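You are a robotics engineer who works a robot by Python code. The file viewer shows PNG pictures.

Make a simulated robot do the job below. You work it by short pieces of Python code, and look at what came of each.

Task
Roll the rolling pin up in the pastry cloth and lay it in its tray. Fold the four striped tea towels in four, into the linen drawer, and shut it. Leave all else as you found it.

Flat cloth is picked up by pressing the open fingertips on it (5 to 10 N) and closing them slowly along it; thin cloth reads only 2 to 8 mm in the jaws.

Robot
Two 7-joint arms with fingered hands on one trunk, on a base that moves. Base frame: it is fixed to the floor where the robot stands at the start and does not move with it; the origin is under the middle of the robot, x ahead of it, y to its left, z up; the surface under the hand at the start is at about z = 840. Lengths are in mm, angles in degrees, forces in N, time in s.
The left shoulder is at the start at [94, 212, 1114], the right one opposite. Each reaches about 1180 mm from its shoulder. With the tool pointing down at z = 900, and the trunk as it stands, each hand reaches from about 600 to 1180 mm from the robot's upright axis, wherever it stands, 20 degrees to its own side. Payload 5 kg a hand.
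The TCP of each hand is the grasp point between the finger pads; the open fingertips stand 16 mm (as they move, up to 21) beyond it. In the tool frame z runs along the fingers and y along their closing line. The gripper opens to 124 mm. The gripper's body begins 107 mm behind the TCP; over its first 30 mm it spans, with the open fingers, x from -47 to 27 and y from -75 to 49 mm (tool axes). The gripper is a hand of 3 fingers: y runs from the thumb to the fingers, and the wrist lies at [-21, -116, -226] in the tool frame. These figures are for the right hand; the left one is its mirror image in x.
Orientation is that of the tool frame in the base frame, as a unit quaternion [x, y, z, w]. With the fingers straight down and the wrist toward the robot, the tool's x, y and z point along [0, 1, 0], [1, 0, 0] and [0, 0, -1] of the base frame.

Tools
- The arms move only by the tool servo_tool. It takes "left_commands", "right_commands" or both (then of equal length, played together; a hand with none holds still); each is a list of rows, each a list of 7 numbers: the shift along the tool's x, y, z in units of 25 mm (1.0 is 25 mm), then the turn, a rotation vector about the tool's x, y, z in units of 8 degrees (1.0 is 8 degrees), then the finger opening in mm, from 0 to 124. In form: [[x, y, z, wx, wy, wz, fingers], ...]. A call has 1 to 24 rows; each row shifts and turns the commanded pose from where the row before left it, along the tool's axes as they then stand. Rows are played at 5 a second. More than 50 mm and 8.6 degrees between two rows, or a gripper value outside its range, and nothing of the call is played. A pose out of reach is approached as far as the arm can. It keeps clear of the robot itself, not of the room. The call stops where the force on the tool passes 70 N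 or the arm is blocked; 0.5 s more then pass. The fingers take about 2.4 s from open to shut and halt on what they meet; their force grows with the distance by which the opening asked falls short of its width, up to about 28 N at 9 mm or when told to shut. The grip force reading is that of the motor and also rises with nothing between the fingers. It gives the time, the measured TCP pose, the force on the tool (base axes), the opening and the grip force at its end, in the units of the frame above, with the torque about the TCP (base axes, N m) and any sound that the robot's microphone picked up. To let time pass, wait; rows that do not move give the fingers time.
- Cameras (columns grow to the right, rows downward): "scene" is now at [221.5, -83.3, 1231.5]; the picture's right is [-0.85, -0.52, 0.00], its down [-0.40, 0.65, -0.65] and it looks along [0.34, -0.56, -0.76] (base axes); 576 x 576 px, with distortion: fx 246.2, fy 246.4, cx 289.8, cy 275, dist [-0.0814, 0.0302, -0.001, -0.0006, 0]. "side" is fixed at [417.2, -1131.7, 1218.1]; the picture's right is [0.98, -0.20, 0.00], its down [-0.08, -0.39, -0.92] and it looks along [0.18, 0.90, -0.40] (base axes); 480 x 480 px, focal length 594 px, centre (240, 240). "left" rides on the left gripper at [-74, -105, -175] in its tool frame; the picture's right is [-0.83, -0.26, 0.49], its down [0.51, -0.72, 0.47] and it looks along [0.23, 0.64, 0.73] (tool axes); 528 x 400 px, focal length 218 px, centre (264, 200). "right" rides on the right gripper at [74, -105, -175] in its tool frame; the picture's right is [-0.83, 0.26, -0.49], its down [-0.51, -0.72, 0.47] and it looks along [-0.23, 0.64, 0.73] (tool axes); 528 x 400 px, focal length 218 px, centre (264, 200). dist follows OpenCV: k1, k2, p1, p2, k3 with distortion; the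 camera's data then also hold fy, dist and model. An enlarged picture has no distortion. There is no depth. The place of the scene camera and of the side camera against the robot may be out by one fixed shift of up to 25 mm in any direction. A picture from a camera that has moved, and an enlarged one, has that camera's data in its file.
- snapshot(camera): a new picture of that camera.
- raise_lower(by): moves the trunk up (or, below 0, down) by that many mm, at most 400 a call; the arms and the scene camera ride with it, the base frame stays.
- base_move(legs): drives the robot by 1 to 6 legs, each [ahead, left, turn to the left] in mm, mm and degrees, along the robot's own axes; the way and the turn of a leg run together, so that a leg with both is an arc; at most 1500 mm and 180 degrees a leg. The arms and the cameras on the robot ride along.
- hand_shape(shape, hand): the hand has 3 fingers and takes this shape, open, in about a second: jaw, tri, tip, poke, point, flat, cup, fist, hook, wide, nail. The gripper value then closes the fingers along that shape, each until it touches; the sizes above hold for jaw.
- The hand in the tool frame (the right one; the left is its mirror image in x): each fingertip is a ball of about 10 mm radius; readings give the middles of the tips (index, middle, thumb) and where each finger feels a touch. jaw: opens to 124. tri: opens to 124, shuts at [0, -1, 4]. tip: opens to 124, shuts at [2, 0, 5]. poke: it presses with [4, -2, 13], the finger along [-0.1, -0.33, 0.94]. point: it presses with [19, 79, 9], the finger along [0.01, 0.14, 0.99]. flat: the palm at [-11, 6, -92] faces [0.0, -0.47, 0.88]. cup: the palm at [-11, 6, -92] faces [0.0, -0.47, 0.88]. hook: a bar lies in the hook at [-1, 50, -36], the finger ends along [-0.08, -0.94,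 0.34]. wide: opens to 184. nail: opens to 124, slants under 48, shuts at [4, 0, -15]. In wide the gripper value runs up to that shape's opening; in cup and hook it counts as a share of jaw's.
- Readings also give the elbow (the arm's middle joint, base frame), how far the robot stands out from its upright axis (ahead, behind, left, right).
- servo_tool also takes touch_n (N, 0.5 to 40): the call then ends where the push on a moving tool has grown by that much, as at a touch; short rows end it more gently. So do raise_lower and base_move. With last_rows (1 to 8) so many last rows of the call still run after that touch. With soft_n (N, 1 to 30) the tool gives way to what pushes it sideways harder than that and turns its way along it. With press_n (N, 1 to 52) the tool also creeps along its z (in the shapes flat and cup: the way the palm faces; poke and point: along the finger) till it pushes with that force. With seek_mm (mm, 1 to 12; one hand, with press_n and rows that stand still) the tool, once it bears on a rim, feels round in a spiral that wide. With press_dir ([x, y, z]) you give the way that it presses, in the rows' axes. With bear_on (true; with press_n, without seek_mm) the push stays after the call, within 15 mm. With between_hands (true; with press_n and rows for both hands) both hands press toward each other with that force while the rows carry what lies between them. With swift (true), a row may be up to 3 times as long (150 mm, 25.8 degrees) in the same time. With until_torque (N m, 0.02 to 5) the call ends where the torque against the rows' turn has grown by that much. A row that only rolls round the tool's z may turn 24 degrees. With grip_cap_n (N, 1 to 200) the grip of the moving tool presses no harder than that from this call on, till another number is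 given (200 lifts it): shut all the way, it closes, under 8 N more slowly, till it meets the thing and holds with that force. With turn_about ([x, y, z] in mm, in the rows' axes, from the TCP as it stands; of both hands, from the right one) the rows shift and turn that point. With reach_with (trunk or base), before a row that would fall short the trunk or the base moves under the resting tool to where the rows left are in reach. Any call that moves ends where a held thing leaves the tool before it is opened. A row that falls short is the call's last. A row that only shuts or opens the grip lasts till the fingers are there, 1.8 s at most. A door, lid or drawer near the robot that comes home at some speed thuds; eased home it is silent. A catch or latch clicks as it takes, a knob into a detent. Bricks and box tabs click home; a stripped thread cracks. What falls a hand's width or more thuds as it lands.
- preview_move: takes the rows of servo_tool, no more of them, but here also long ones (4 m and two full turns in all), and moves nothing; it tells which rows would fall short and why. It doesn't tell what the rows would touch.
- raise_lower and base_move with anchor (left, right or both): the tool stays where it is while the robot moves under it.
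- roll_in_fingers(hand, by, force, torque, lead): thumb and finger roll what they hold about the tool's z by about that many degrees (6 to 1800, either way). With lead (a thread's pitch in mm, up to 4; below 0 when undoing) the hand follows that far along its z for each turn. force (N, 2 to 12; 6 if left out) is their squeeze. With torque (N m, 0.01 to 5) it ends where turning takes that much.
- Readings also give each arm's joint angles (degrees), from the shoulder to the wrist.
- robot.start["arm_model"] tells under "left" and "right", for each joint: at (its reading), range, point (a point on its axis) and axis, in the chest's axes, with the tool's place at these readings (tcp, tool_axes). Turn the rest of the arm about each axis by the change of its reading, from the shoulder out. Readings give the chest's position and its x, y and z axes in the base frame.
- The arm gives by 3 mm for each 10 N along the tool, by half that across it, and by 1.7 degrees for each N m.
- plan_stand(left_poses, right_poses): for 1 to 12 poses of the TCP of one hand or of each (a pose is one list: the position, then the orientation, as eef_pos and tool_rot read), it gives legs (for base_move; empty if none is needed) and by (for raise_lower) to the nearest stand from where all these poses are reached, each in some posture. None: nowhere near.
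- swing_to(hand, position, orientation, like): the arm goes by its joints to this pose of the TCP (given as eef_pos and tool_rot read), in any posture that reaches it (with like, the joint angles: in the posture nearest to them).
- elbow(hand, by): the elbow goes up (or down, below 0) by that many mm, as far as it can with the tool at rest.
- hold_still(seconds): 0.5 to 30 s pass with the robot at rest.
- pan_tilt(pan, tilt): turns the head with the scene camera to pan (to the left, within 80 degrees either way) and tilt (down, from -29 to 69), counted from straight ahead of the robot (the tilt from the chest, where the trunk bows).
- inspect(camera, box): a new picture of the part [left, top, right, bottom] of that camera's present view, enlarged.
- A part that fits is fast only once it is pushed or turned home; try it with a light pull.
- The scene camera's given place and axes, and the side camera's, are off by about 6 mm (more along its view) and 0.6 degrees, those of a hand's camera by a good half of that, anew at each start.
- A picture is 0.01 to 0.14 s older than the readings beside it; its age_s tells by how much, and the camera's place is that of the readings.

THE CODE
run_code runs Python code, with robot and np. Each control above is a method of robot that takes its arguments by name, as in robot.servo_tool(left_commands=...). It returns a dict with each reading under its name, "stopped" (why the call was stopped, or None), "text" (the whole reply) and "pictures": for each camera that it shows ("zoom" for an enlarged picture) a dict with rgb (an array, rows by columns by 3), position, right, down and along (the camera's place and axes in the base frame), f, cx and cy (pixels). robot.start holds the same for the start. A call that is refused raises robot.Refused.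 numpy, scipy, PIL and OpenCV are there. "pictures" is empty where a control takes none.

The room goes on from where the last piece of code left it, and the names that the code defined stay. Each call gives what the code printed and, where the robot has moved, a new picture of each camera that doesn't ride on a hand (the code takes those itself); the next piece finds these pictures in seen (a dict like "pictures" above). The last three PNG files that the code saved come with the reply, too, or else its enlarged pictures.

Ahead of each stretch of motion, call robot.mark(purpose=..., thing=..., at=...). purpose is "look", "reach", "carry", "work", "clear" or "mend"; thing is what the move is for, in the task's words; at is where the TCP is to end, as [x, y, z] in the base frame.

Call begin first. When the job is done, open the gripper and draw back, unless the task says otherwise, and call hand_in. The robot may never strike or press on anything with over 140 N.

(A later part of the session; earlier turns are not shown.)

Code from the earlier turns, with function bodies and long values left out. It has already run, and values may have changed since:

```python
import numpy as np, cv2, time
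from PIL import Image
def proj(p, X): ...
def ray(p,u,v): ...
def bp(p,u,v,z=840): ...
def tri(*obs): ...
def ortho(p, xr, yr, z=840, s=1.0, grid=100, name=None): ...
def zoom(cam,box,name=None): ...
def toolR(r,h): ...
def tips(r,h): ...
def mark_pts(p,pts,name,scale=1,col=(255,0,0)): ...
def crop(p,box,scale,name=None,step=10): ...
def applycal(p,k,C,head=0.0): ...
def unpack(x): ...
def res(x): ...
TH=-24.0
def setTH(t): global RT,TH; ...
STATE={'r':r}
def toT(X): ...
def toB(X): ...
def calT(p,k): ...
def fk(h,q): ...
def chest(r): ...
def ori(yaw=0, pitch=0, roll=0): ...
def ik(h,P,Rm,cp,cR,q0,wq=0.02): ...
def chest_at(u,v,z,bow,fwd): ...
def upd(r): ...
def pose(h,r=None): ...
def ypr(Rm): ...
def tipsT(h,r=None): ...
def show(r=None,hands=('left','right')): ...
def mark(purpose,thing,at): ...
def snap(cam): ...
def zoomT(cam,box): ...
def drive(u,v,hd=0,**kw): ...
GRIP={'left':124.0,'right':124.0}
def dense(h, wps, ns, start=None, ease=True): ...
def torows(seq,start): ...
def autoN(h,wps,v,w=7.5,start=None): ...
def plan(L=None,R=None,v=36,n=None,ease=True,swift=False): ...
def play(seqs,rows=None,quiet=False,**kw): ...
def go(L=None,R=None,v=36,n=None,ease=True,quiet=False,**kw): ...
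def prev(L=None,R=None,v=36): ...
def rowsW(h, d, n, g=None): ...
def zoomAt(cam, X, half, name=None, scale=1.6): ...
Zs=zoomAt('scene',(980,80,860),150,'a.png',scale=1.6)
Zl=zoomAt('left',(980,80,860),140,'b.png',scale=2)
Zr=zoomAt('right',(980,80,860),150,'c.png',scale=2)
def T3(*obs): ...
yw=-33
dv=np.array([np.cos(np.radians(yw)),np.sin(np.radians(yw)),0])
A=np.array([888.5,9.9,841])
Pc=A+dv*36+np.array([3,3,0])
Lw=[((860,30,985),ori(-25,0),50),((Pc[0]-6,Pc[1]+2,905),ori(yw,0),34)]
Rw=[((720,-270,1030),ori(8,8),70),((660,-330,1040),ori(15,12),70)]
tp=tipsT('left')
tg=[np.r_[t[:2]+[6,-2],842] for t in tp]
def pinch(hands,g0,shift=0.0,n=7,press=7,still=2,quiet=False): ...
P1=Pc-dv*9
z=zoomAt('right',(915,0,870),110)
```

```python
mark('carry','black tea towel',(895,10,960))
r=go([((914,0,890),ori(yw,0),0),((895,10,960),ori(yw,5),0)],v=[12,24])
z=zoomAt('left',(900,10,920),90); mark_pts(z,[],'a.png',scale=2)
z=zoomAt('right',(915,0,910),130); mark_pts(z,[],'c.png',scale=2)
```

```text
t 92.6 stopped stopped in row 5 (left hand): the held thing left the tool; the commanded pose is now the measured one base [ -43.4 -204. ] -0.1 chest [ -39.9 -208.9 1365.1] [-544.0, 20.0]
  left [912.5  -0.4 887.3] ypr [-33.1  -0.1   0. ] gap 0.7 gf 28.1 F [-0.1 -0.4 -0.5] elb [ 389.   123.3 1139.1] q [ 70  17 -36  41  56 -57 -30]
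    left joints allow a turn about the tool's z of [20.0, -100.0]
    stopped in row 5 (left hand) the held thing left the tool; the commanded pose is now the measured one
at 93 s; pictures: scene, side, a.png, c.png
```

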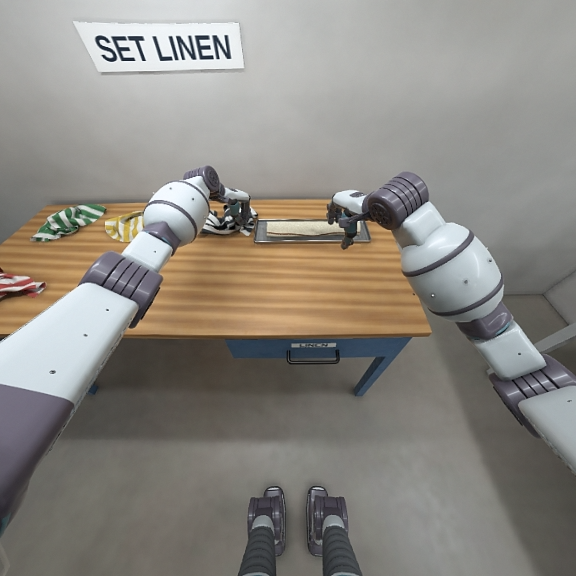

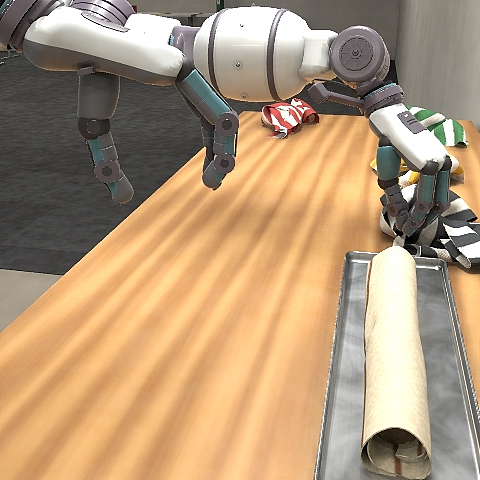

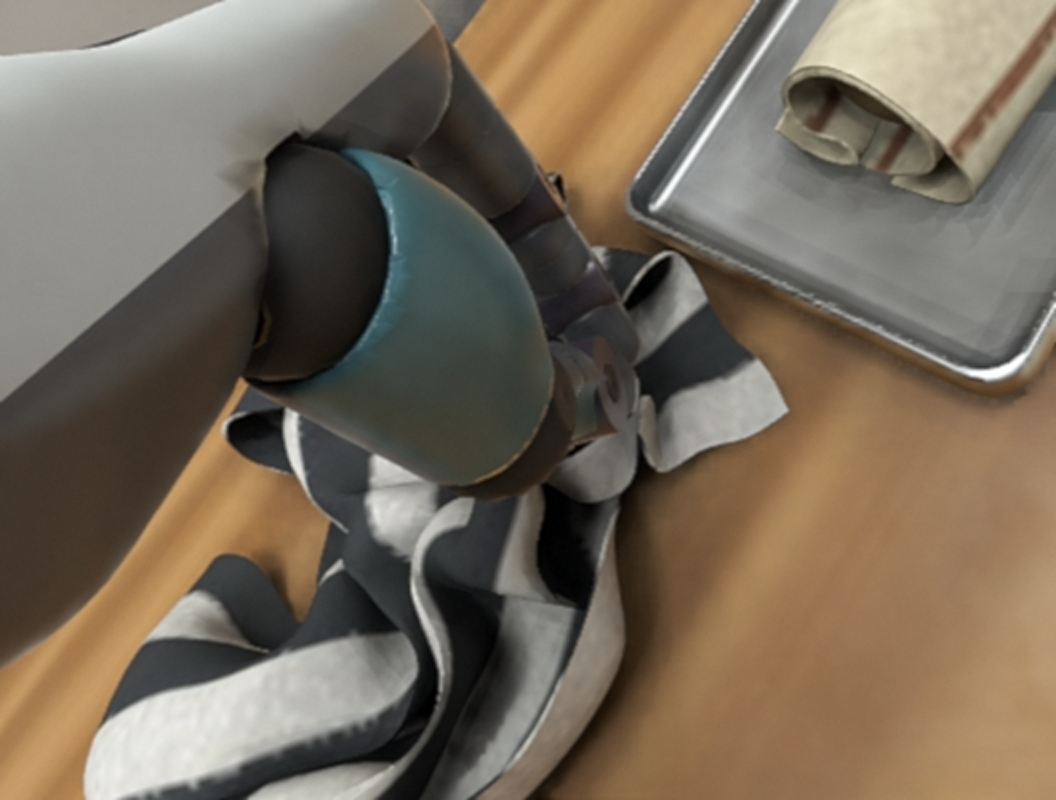

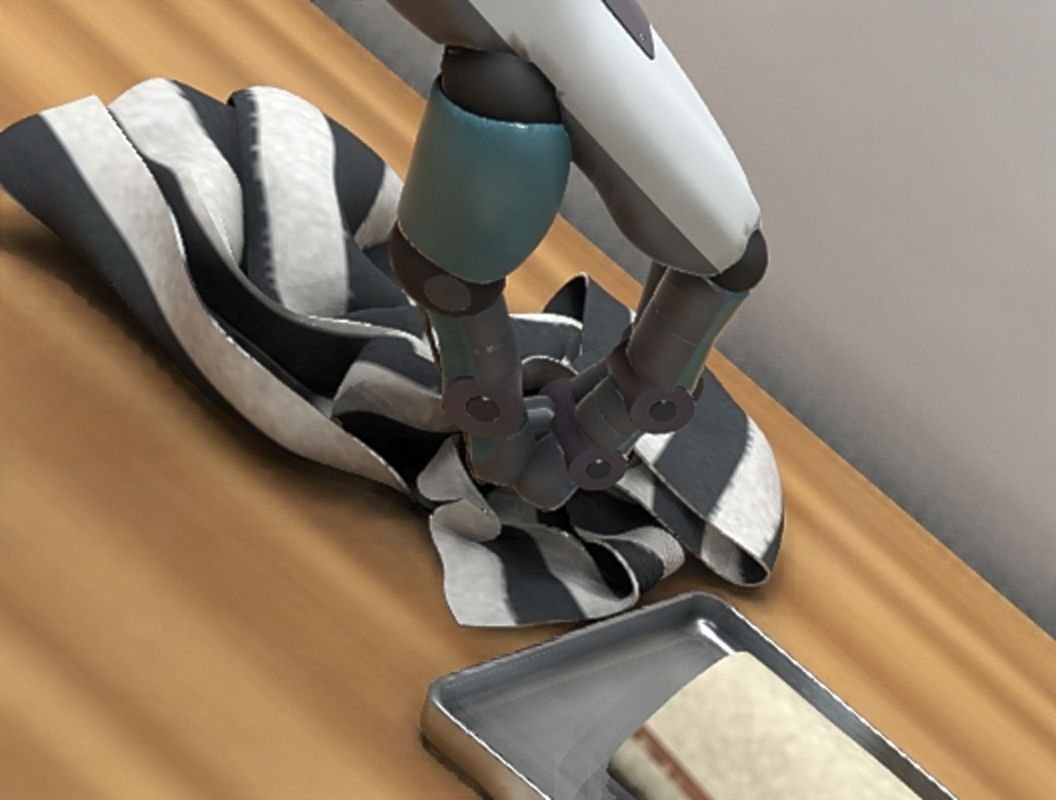

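```python
Zl=zoomAt('left',(905,-10,845),70); Zr=zoomAt('right',(905,-10,850),70); Zs=zoomAt('scene',(930,0,860),90)
Image.fromarray(np.hstack([ortho(Zl,(840,990),(-80,70),z=842,s=4,grid=25),ortho(Zr,(840,990),(-80,70),z=842,s=4,grid=25)])).save('a.png')
mark_pts(Zr,list(tipsT('left')),'b.png',scale=2); mark_pts(Zs,[],'c.png',scale=1.6)
print(tipsT('left'))
```

```text
[[917.9  -6.8 883.7]
 [923.6  10.8 884.9]
 [911.1   3.1 887.4]]
at 93 s; pictures: a.png, b.png, c.png
```

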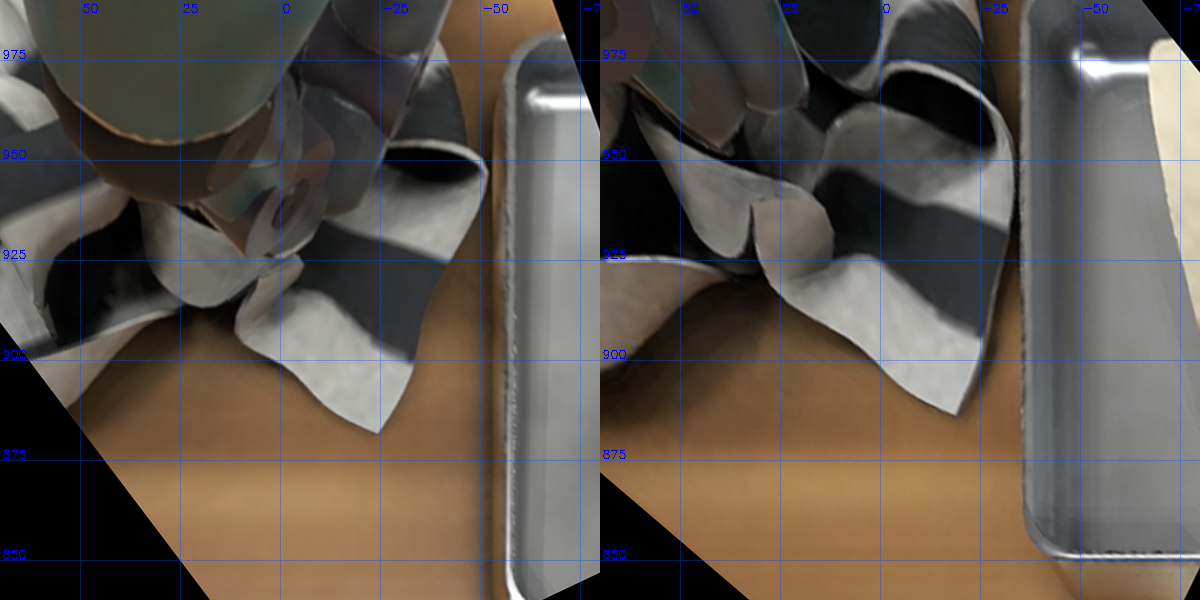

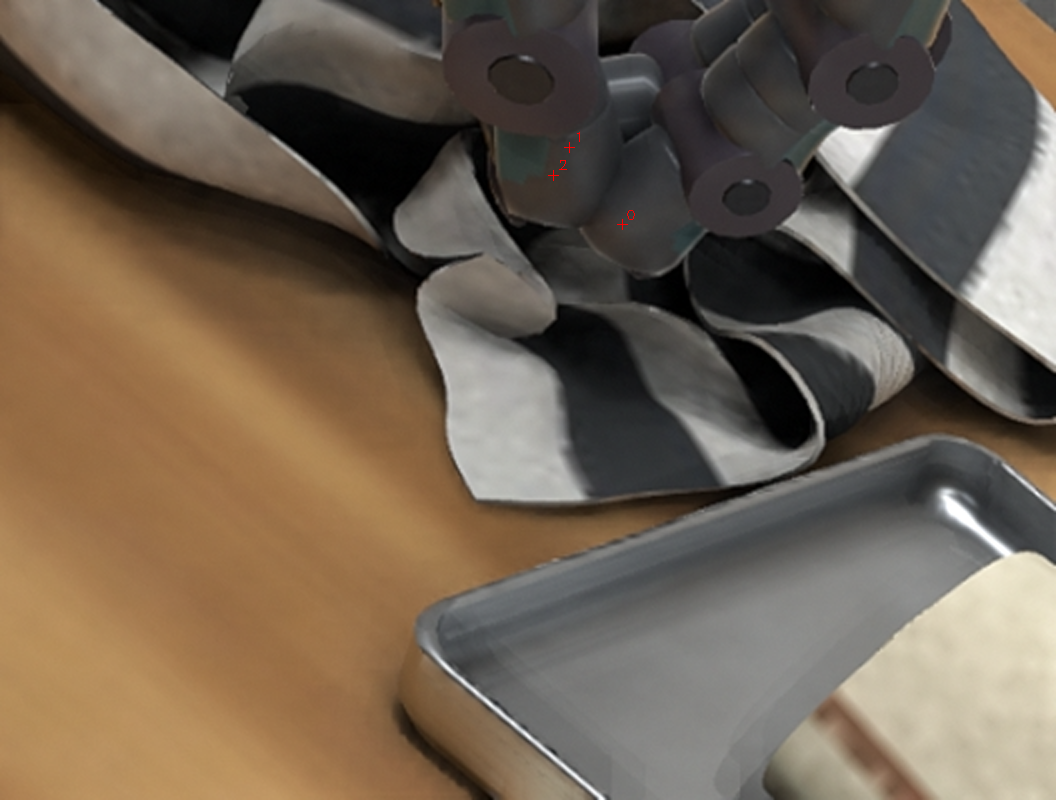

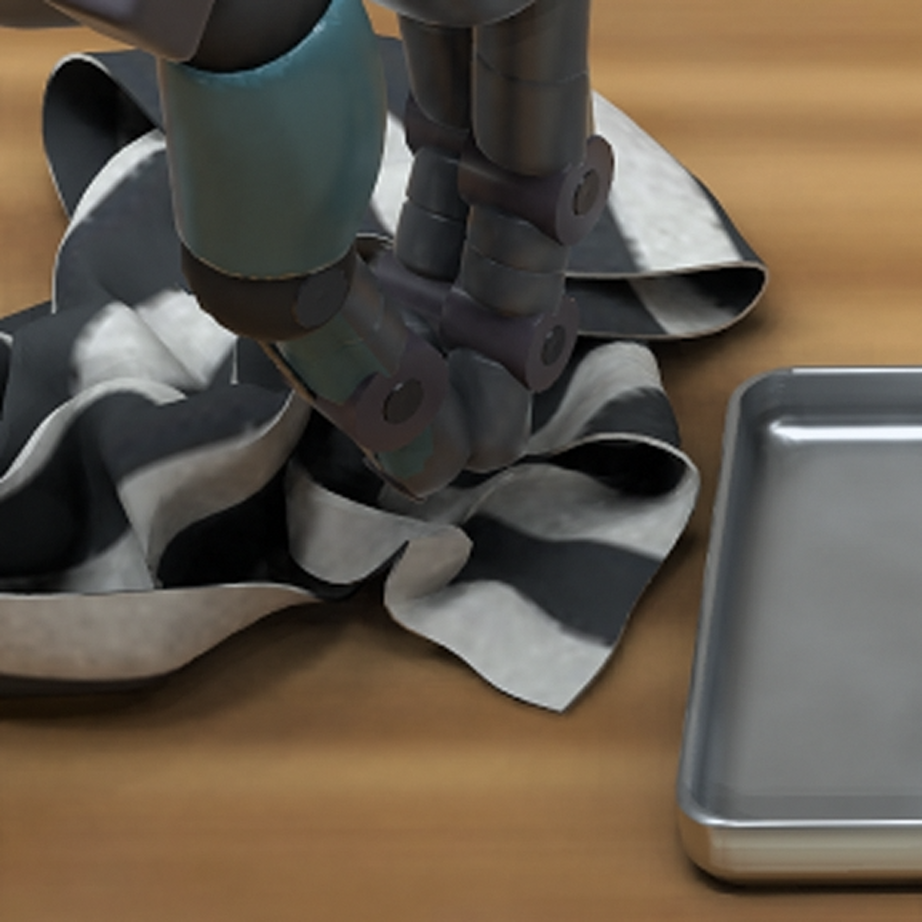

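```python
_show=show
def show(r=None,hands=('left','right')):
    r=r or STATE['r']
    b=r['robot x, y, heading']
    print('t',r['t'],'stopped',r['stopped'],'base',toT([b[0],b[1],0])[:2],round(b[2]-TH,1),'chest',toT(r['chest position']))
    for h in hands:
        p,Rm=pose(h,r)
        print(' ',h,p,'ypr',ypr(Rm),'gap',r[h+'_finger_gap'],'gf',r[h+'_gripper_force'],'F',toT(r[h+'_wrist_force']),'Mtool',np.round(100*Rm.T@toT(r[h+'_moment'])),'elb',toT(r[h+'_elbow']),'q',np.round(r[h+'_joint angles']).astype(int))
    known=set(robot.start)
    for k,v in r.items():
        if k not in known and 'allow' not in k and not k.startswith('stopped'): print('   ',k,v)
def tcp_for(pt,Rm,local): return np.array(pt,float)-Rm@np.array(local,float)
mark('mend','black tea towel',(862,0,865))
Rm=ori(8,12); nail=(0,-37,15.5)
P0=tcp_for((899,-17,842),Rm,nail); print(P0)
r=go([(P0+[-8,4,32],ori(-12,7),34),(P0+[0,0,12],Rm,44),(P0,Rm,44)],n=[3,3,2])
rows=rowsW('left',(0,0,0),2)+rowsW('left',(-70,10,0),6)
r=upd(robot.servo_tool(left_commands=rows,press_n=4)); show(hands=['left']); print(r['left_fingertips'])
Zl=zoomAt('left',(870,0,845),90); Zr=zoomAt('right',(870,0,850),90)
mark_pts(Zl,[np.r_[t[:2],842] for t in tipsT('left')],'a.png',scale=2); mark_pts(Zr,[np.r_[t[:2],842] for t in tipsT('left')],'b.png',scale=2)
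```

```text
[931.6 -12.4 864.9]
t 94.6 stopped None base [ -43.5 -203.9] -0.1 chest [ -42.3 -207.9 1364.6]
  left [931.3 -12.  864.1] ypr [ 8.1 11.9 -0.1] gap 41.2 gf 0.0 F [-0.2  0.  -0.2] Mtool [-0.  3.  3.] elb [ 343.4  105.8 1067.7] q [ 59  15 -34  56   8 -50  35]
t 96.7 stopped None base [ -43.5 -203.9] -0.1 chest [ -43.2 -207.6 1365. ]
  left [862.8  -3.  864.2] ypr [ 8.1 11.9 -0.1] gap 42.7 gf 0.0 F [ 2.9 -0.4 11.6] Mtool [27. -6. -1.] elb [ 290.1  144.7 1026.4] q [ 50  20 -33  72   7 -57  37]
    left_touch [None, None, [-5.9, -34.9, 15.8]]
[[-8.8, 32.3, 4.7], [15.3, 32.3, 4.6], [-1.1, -30.2, 4.0]]
at 97 s; pictures: scene, side, a.png, b.png
```

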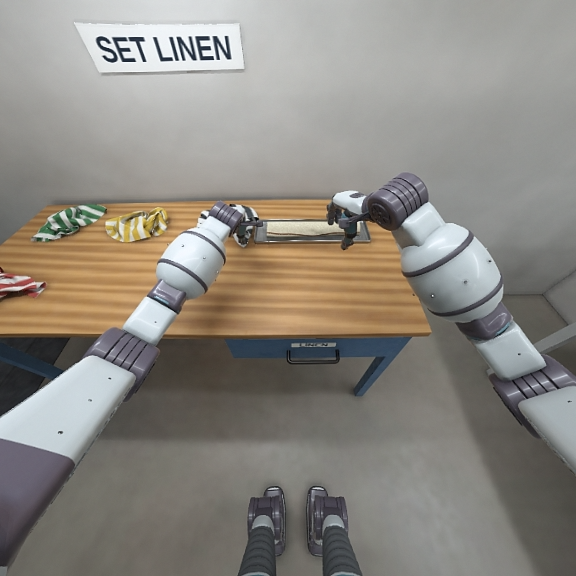

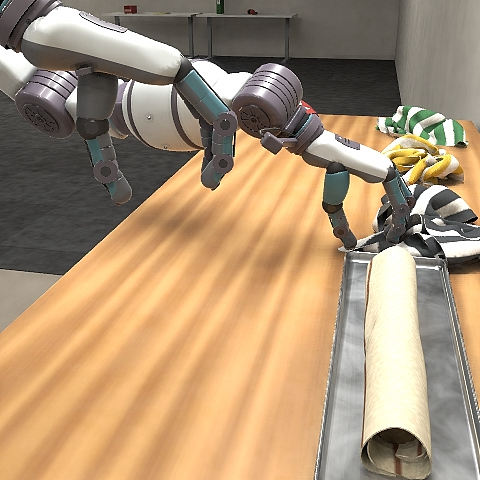

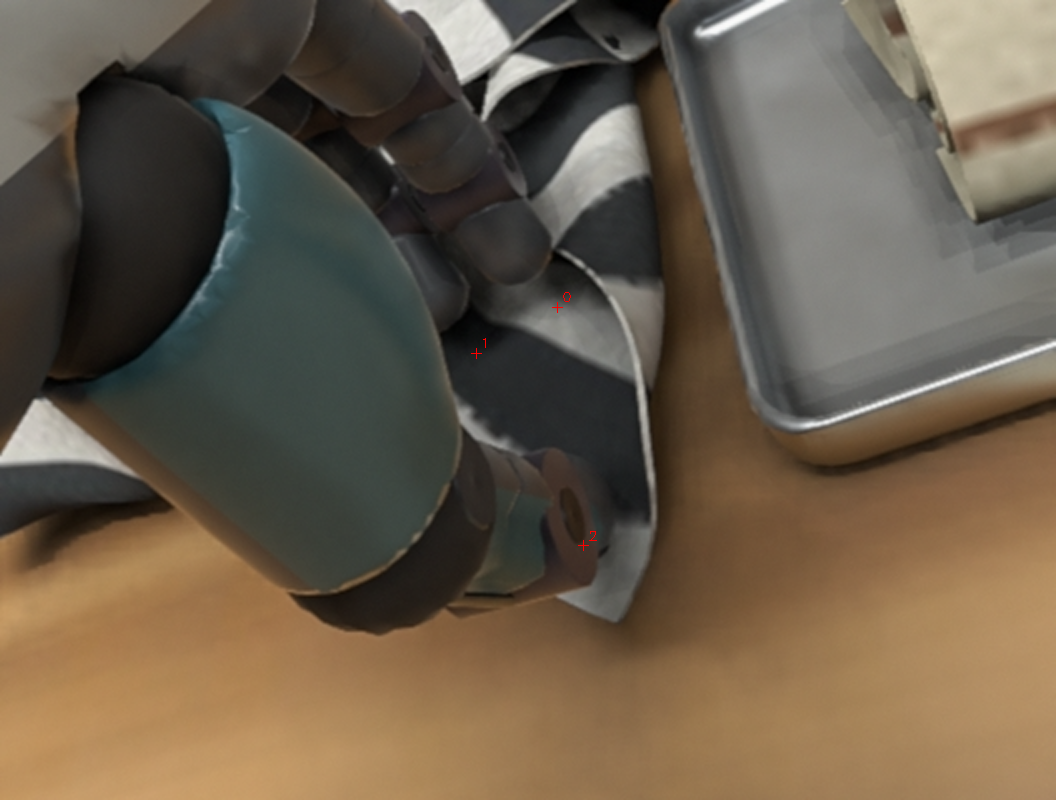

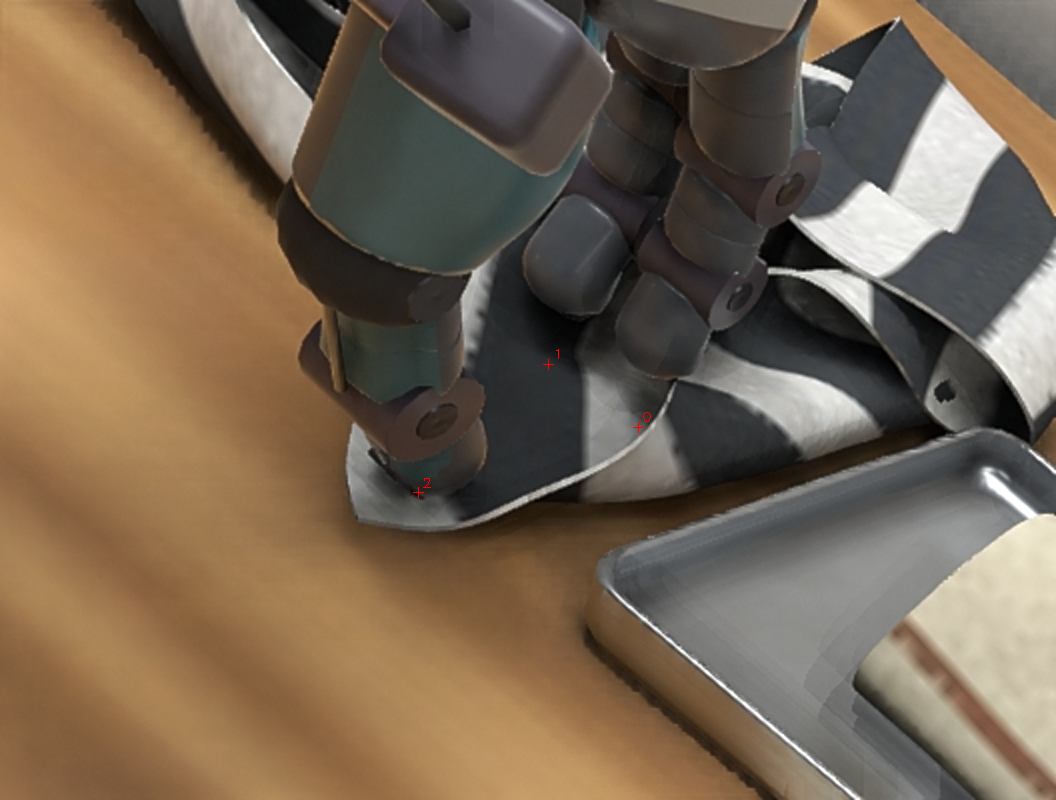

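```python
p,Rc=pose('left'); N0=p+Rc@np.array([-1,-35,15.8]); print(N0)
Rm=ori(20,1.5); P1=tcp_for(N0,Rm,(-1,-35,15.8))
mark('reach','black tea towel',P1)
Rh=ori(17,8)
r=go([(tcp_for(N0,Rh,(-1,-35,15.8)),Rh,44),(P1,Rm,44)],n=[2,2],quiet=True)
r=upd(robot.servo_tool(left_commands=rowsW('left',(0,0,0),3),press_n=8)); show(hands=['left']); print(r['left_fingertips'],tipsT('left'))
Zl=zoomAt('left',(870,0,845),90); Zr=zoomAt('right',(870,0,850),90)
Image.fromarray(np.hstack([Zl['rgb'],Zr['rgb']])).save('a.png')
```

```text
[832.3  -8.4 841.5]
t 99.2 stopped None base [ -43.5 -203.9] -0.1 chest [ -43.  -207.5 1364.9]
  left [866.3   4.4 856.9] ypr [20.   1.7 -0.3] gap 34.5 gf 0.4 F [-0.8  0.2  9. ] Mtool [22.  3. -0.] elb [ 320.   110.5 1044.4] q [ 55  15 -30  64   6 -69  42]
    left_mean force [-0.49, 0.3, 8.13]
    right_mean force [0.42, -0.17, -0.01]
[[-7.9, 25.7, 5.4], [15.1, 26.9, 5.2], [-0.1, -28.0, 2.7]] [[893.3   5.8 852.3]
 [886.5  27.9 852.4]
 [840.1  -5.2 853.4]]
at 99 s; pictures: scene, side, a.png
```

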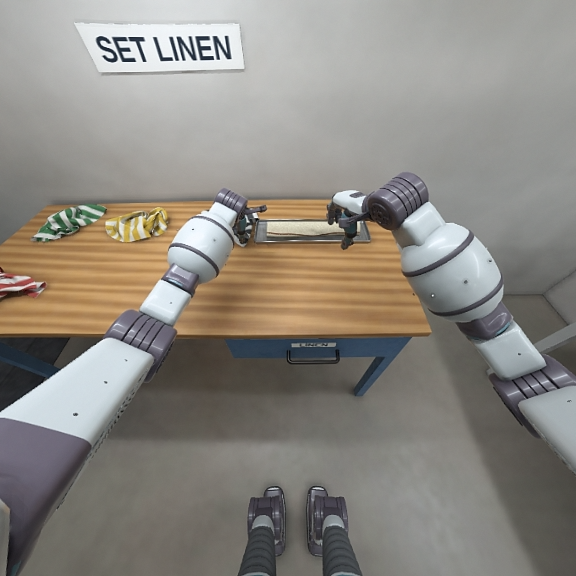

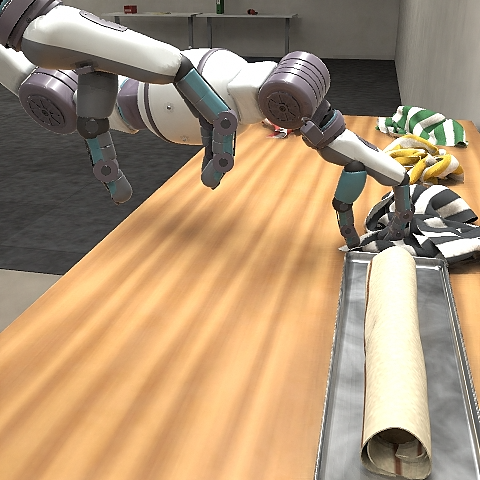

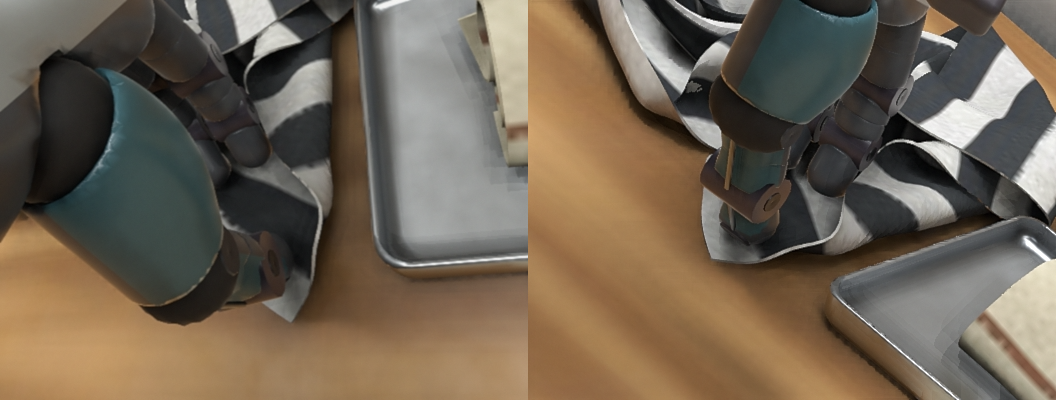

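```python
mark('reach','black tea towel',(866,4,856))
rows=[[0,0,0,0,0,0,float(g)] for g in np.linspace(36,0,8)[1:]]+[[0,0,0,0,0,0,0]]
r=upd(robot.servo_tool(left_commands=rows,press_n=8,grip_cap_n=15)); GRIP['left']=0; show(hands=['left']); print(r['left_fingertips'],tipsT('left'))
Zl=zoomAt('left',(860,0,850),60); Zr=zoomAt('right',(860,0,850),60)
mark_pts(Zl,[],'a.png',scale=2); mark_pts(Zr,[],'b.png',scale=2)
```

```text
t 102.1 stopped None base [ -43.5 -203.9] -0.1 chest [ -42.8 -207.7 1364.9]
  left [865.3   4.3 855.4] ypr [19.9  1.8  0.1] gap 7.6 gf 15.0 F [ 2.  -1.3  7.5] Mtool [-0. -3. -0.] elb [ 321.1  110.2 1042.3] q [ 55  15 -30  64   6 -68  42]
    left_mean force [0.86, -0.4, 7.48]
    left_touch [[-12.8, 11.5, 16.2], None, None]
    right_mean force [-0.05, 0.02, 0.12]
[[-7.3, 10.0, 4.6], [16.1, 11.2, 4.3], [-1.0, -8.8, 0.8]] [[877.4   0.9 851.1]
 [870.5  23.3 851.5]
 [857.4   0.4 854.3]]
at 102 s; pictures: scene, side, a.png, b.png
```

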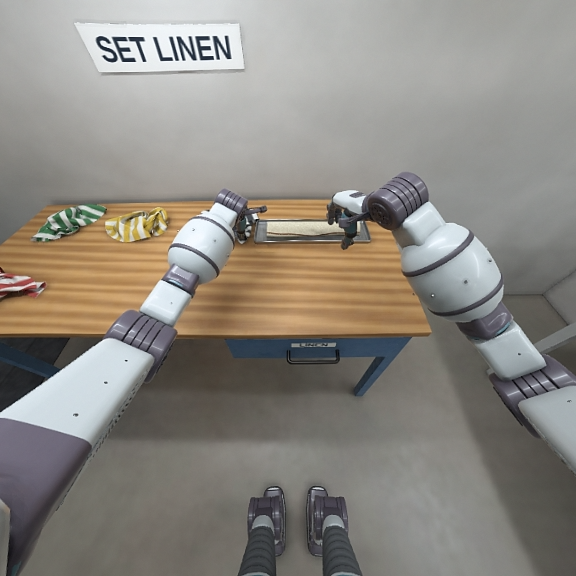

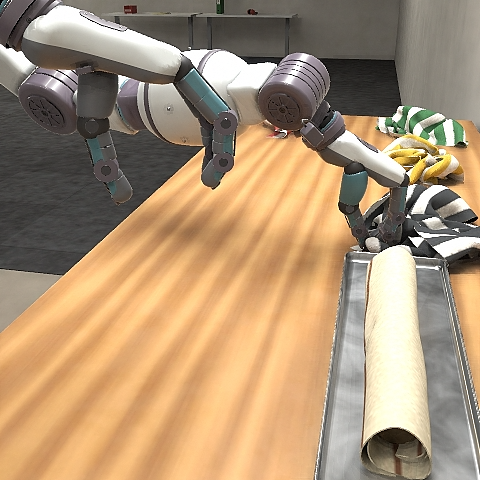

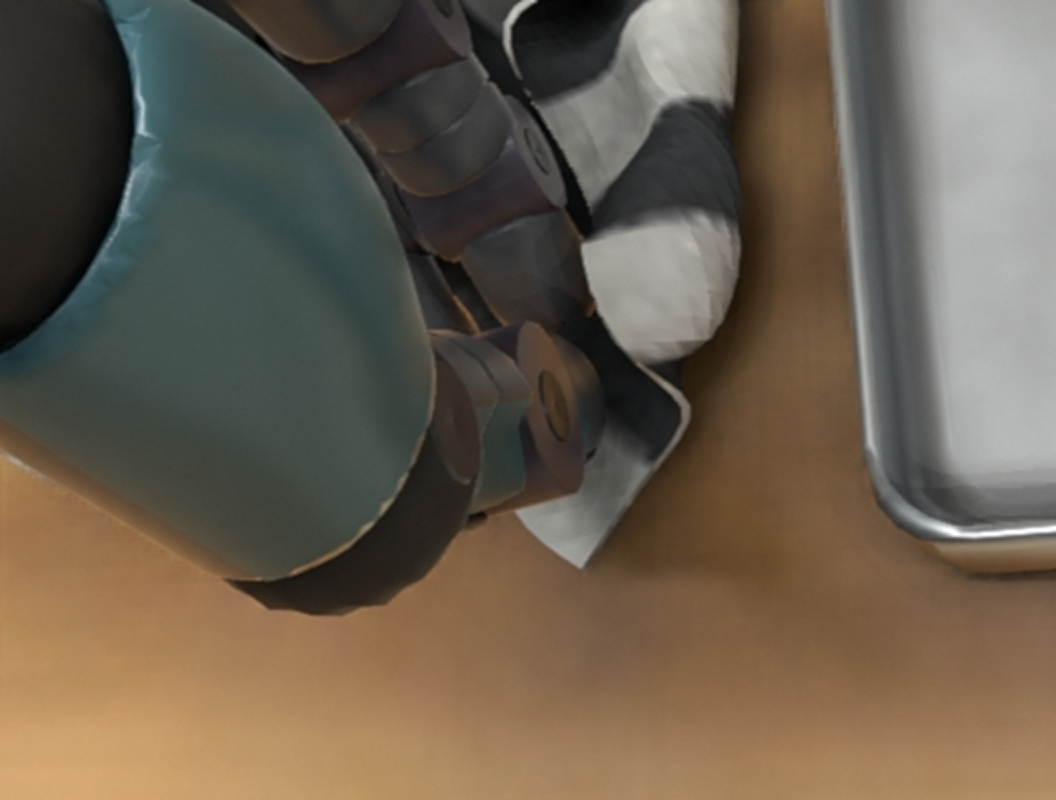

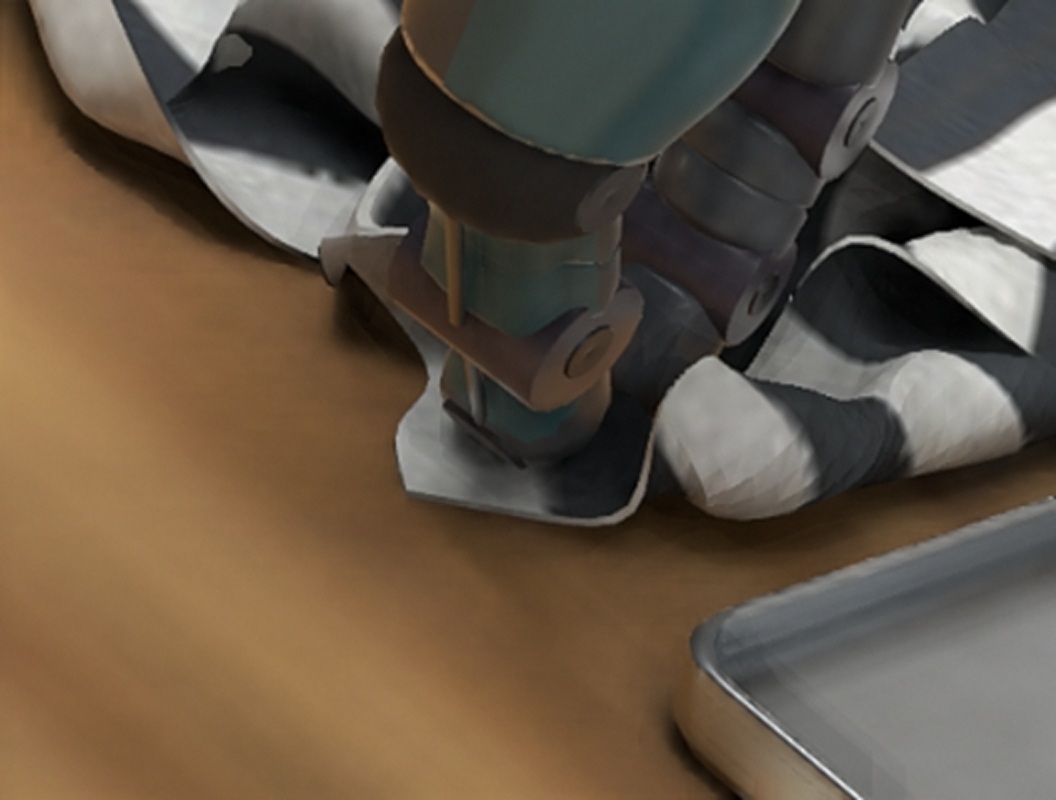

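```python
def iknow(h,P,Rm):
    cp,cR=chest(STATE['r']); q,e,pts=ik(h,P,Rm,cp,cR,np.array(STATE['r'][h+'_joint angles'])); print(h,np.round(P),'q',np.round(q),'err',round(e,1),'elbow',np.round(pts[3]),'wrist',np.round(pts[5])); return q
Lw=[((866,8,900),ori(18,3),0),((850,40,1100),ori(5,18),0),((740,50,1330),ori(-15,35),0),((680,30,1420),ori(-25,42),0)]
for w in Lw: iknow('left',w[0],w[1])
prev(Lw)
mark('carry','black tea towel',Lw[-1][0])
r=go(Lw,v=[12,36,40,36])
```

```text
left [866   8 900] q [ 56.  17. -30.  69.   8. -71.  40.] err 0.0 elbow [ 322.  124. 1050.] wrist [ 738.  -11. 1119.]
left [ 850   40 1100] q [ 57.  27. -27.  91.  17. -72.  30.] err 0.0 elbow [ 308.  208. 1080.] wrist [ 669.   46. 1279.]
left [ 740   50 1330] q [ 58.  39. -15. 112.  41. -70.  18.] err 0.0 elbow [ 274.  300. 1129.] wrist [ 529.  129. 1448.]
left [ 680   30 1420] q [ 60.  39.  -8. 118.  53. -71.  12.] err 0.0 elbow [ 282.  301. 1141.] wrist [ 474.  149. 1510.]
every row is in reach
t 106.8 stopped None base [ -43.5 -203.9] -0.1 chest [ -41.2 -208.1 1365.8]
  left [ 681.1   31.7 1412.9] ypr [-24.6  41.6  -0.2] gap 5.0 gf 15.3 F [ 0.3 -0.5  0. ] Mtool [ 0.  2. -1.] elb [ 273.9  315.3 1146.5] q [ 60  41 -10 118  54 -69  13]
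at 107 s; pictures: scene, side
```

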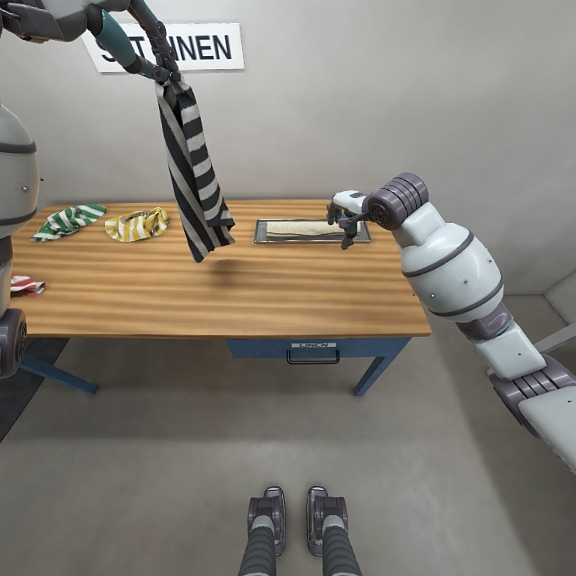

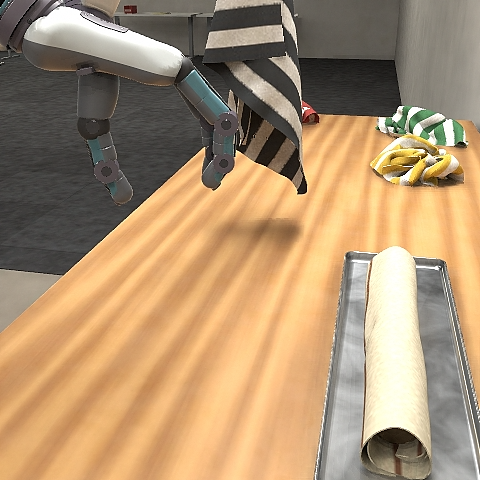

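```python
Zs=zoomT('scene',[90,50,310,270]); mark_pts(Zs,[],'a.png',scale=1.7)
Zd=zoomT('side',[150,0,350,200]); mark_pts(Zd,[],'b.png',scale=2)
Zr=snap('right'); Zl=snap('left')
Image.fromarray(np.vstack([crop(Zr,(0,0,528,400),1.5),crop(Zl,(0,0,528,400),1.5)])).save('c.png')
```

```text
at 111 s; pictures: a.png, b.png, c.png
```

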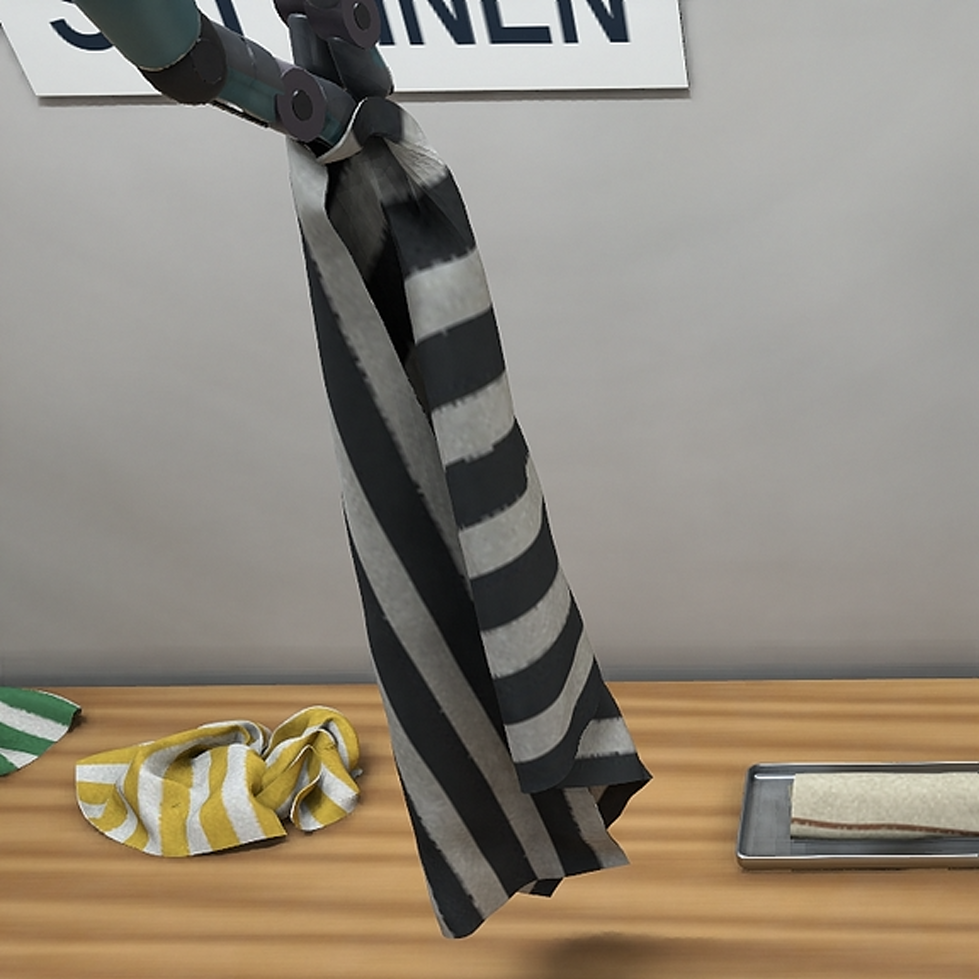

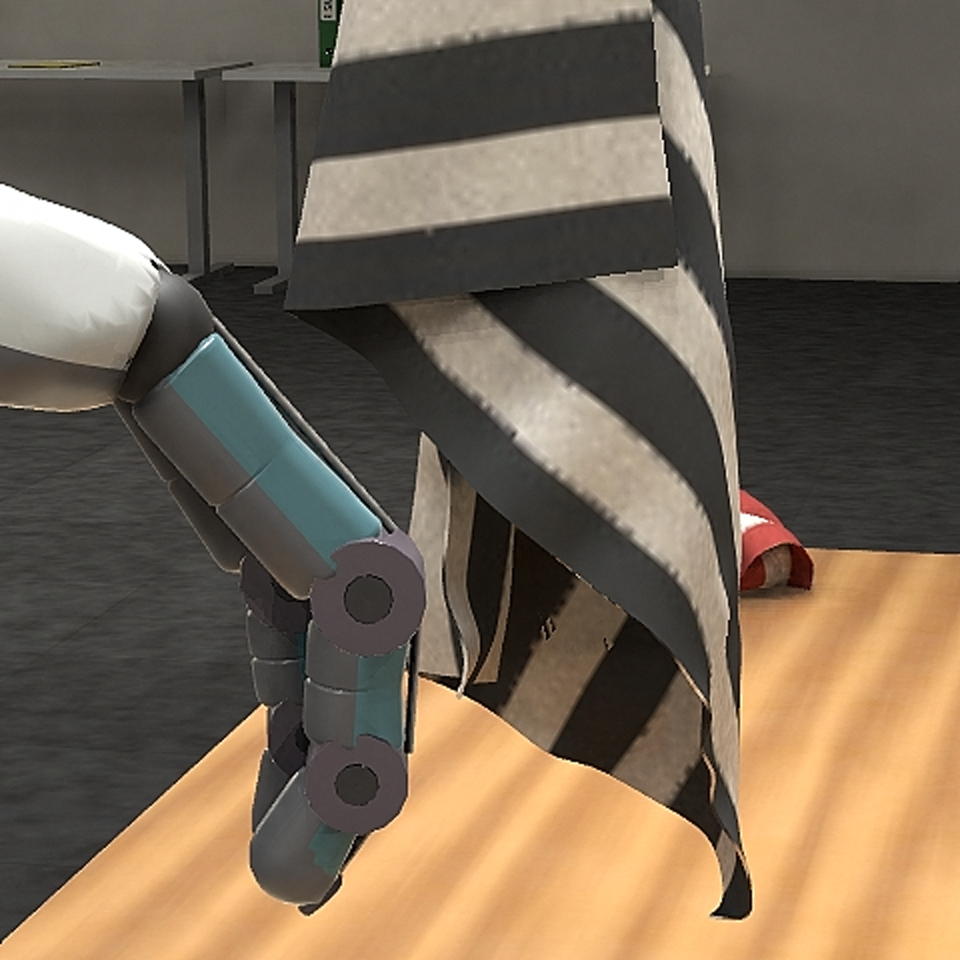

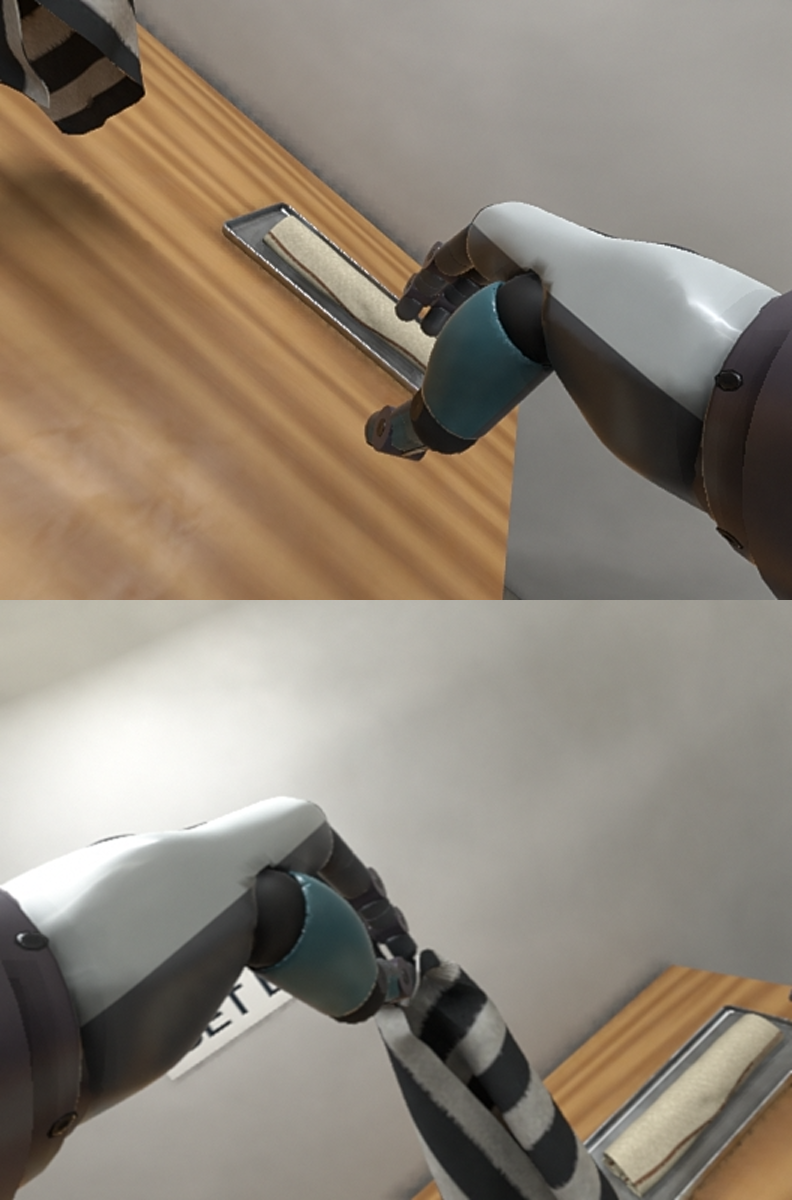

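```python
def epi(pa,u,v,pb,name,sa=1,sb=1,rng=(300,1300),im=None):
    d=ray(pa,u/sa,v/sa); X=pa['position']+np.linspace(*rng,200)[:,None]*d; uv=proj(pb,X)*sb
    if im is None: im=cv2.resize(pb['rgb'],None,fx=sb,fy=sb,interpolation=cv2.INTER_CUBIC)
    uv=uv[np.isfinite(uv).all(1)]
    cv2.polylines(im,[np.round(uv).astype(np.int32)],False,(255,0,0),1)
    if name: Image.fromarray(im).save(name)
    return im
Zs2=zoomT('scene',[175,185,255,265])
im=None
for u,v in ((678,265),(287,308),(705,700),(740,915),(460,692),(670,195),(660,115)):
    im=epi(Zd,u,v,Zs2,'a.png',2,1.6,rng=(700,1100),im=im)
print('B',T3((Zd,2,678,265),(Zs,1.7,581,740)))
print('fold',T3((Zd,2,287,308),(Zs,1.7,521,790)), T3((Zd,2,287,308),(Zs,1.7,650,777)))
Zr2=zoomT('right',[0,0,158,120]); mark_pts(Zr2,[],'b.png',scale=2)
```

```text
B (array([ 719.1,   19.6, 1098.7]), array([26.8, 26.8]))
fold (array([ 612.7,   25.8, 1106.3]), array([1.2, 1.2])) (array([ 628.7,  -47.2, 1110.3]), array([5.2, 5.2]))
at 111 s; pictures: a.png, b.png
```

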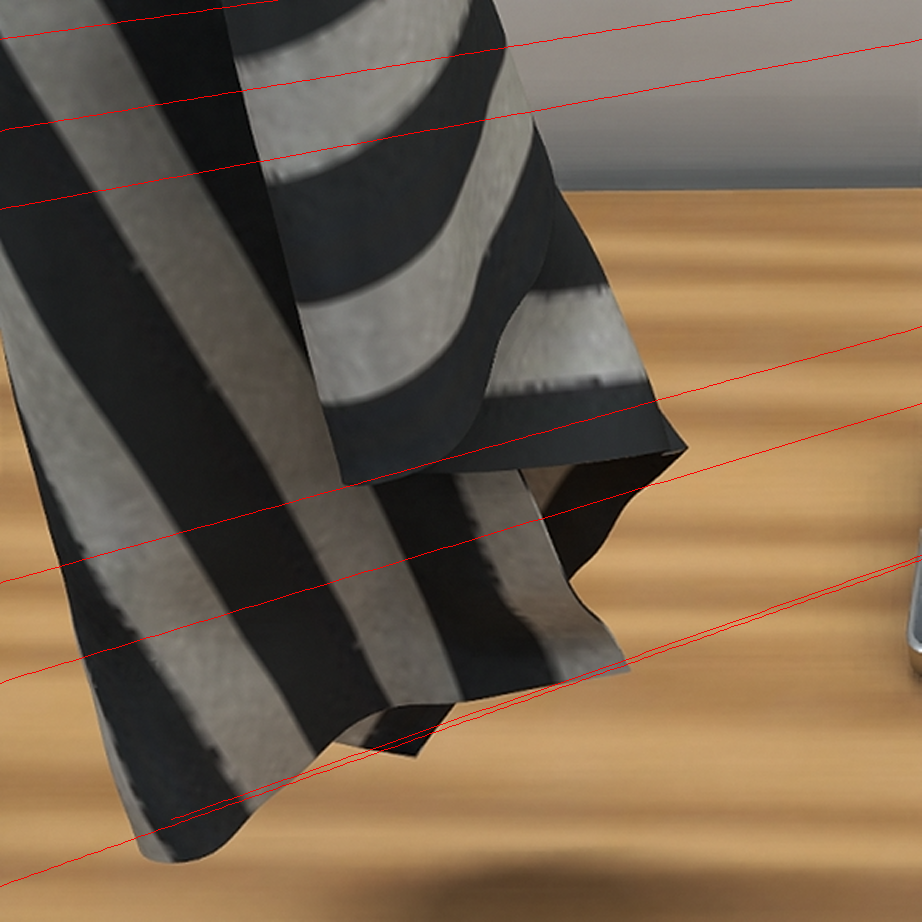

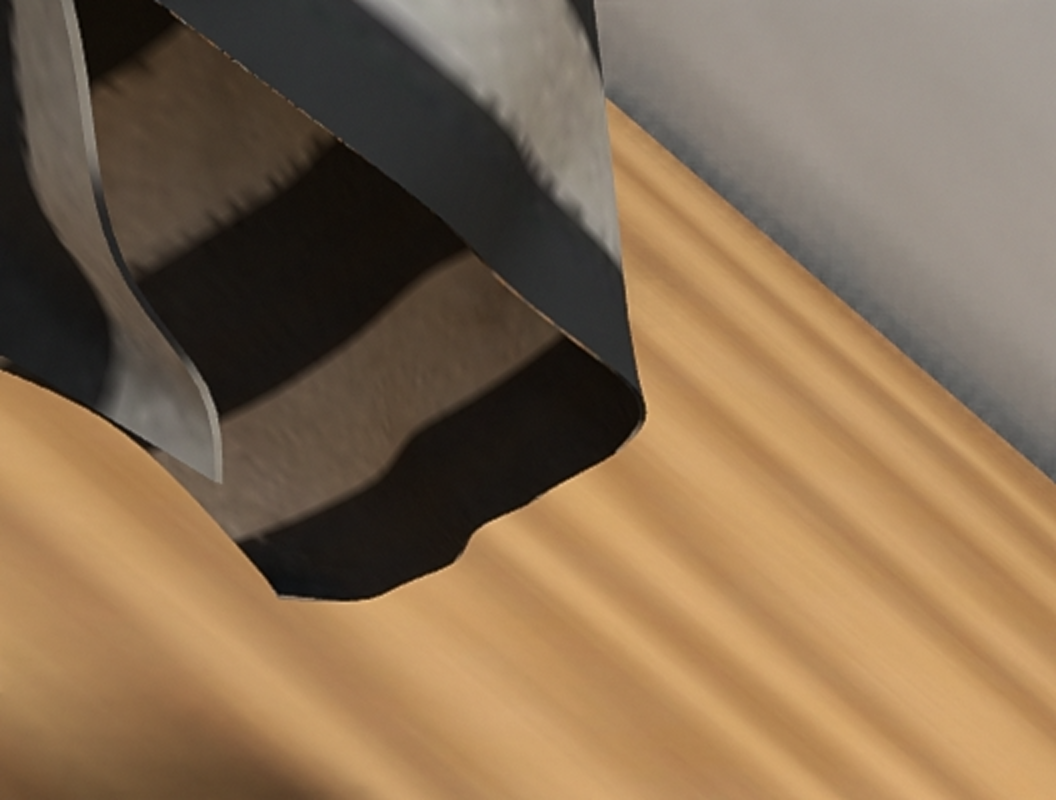

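```python
def bright(p,g=0.55):
    q=dict(p); q['rgb']=(255*(p['rgb']/255.)**g).astype(np.uint8); return q
Zs2=zoomT('scene',[165,165,265,265]); Zd=zoomT('side',[170,0,330,160]); Zs3=zoomT('scene',[165,165,265,265])
print(np.abs(Zs2['rgb'].astype(int)-Zs3['rgb']).mean())
mark_pts(bright(Zs2),[],'a.png',scale=1.6); mark_pts(bright(Zd),[],'b.png',scale=2)
Zl=zoomT('left',[240,230,464,400]); mark_pts(bright(Zl),[],'c.png',scale=2)
```

```text
0.7993485564557613
at 111 s; pictures: a.png, b.png, c.png
```

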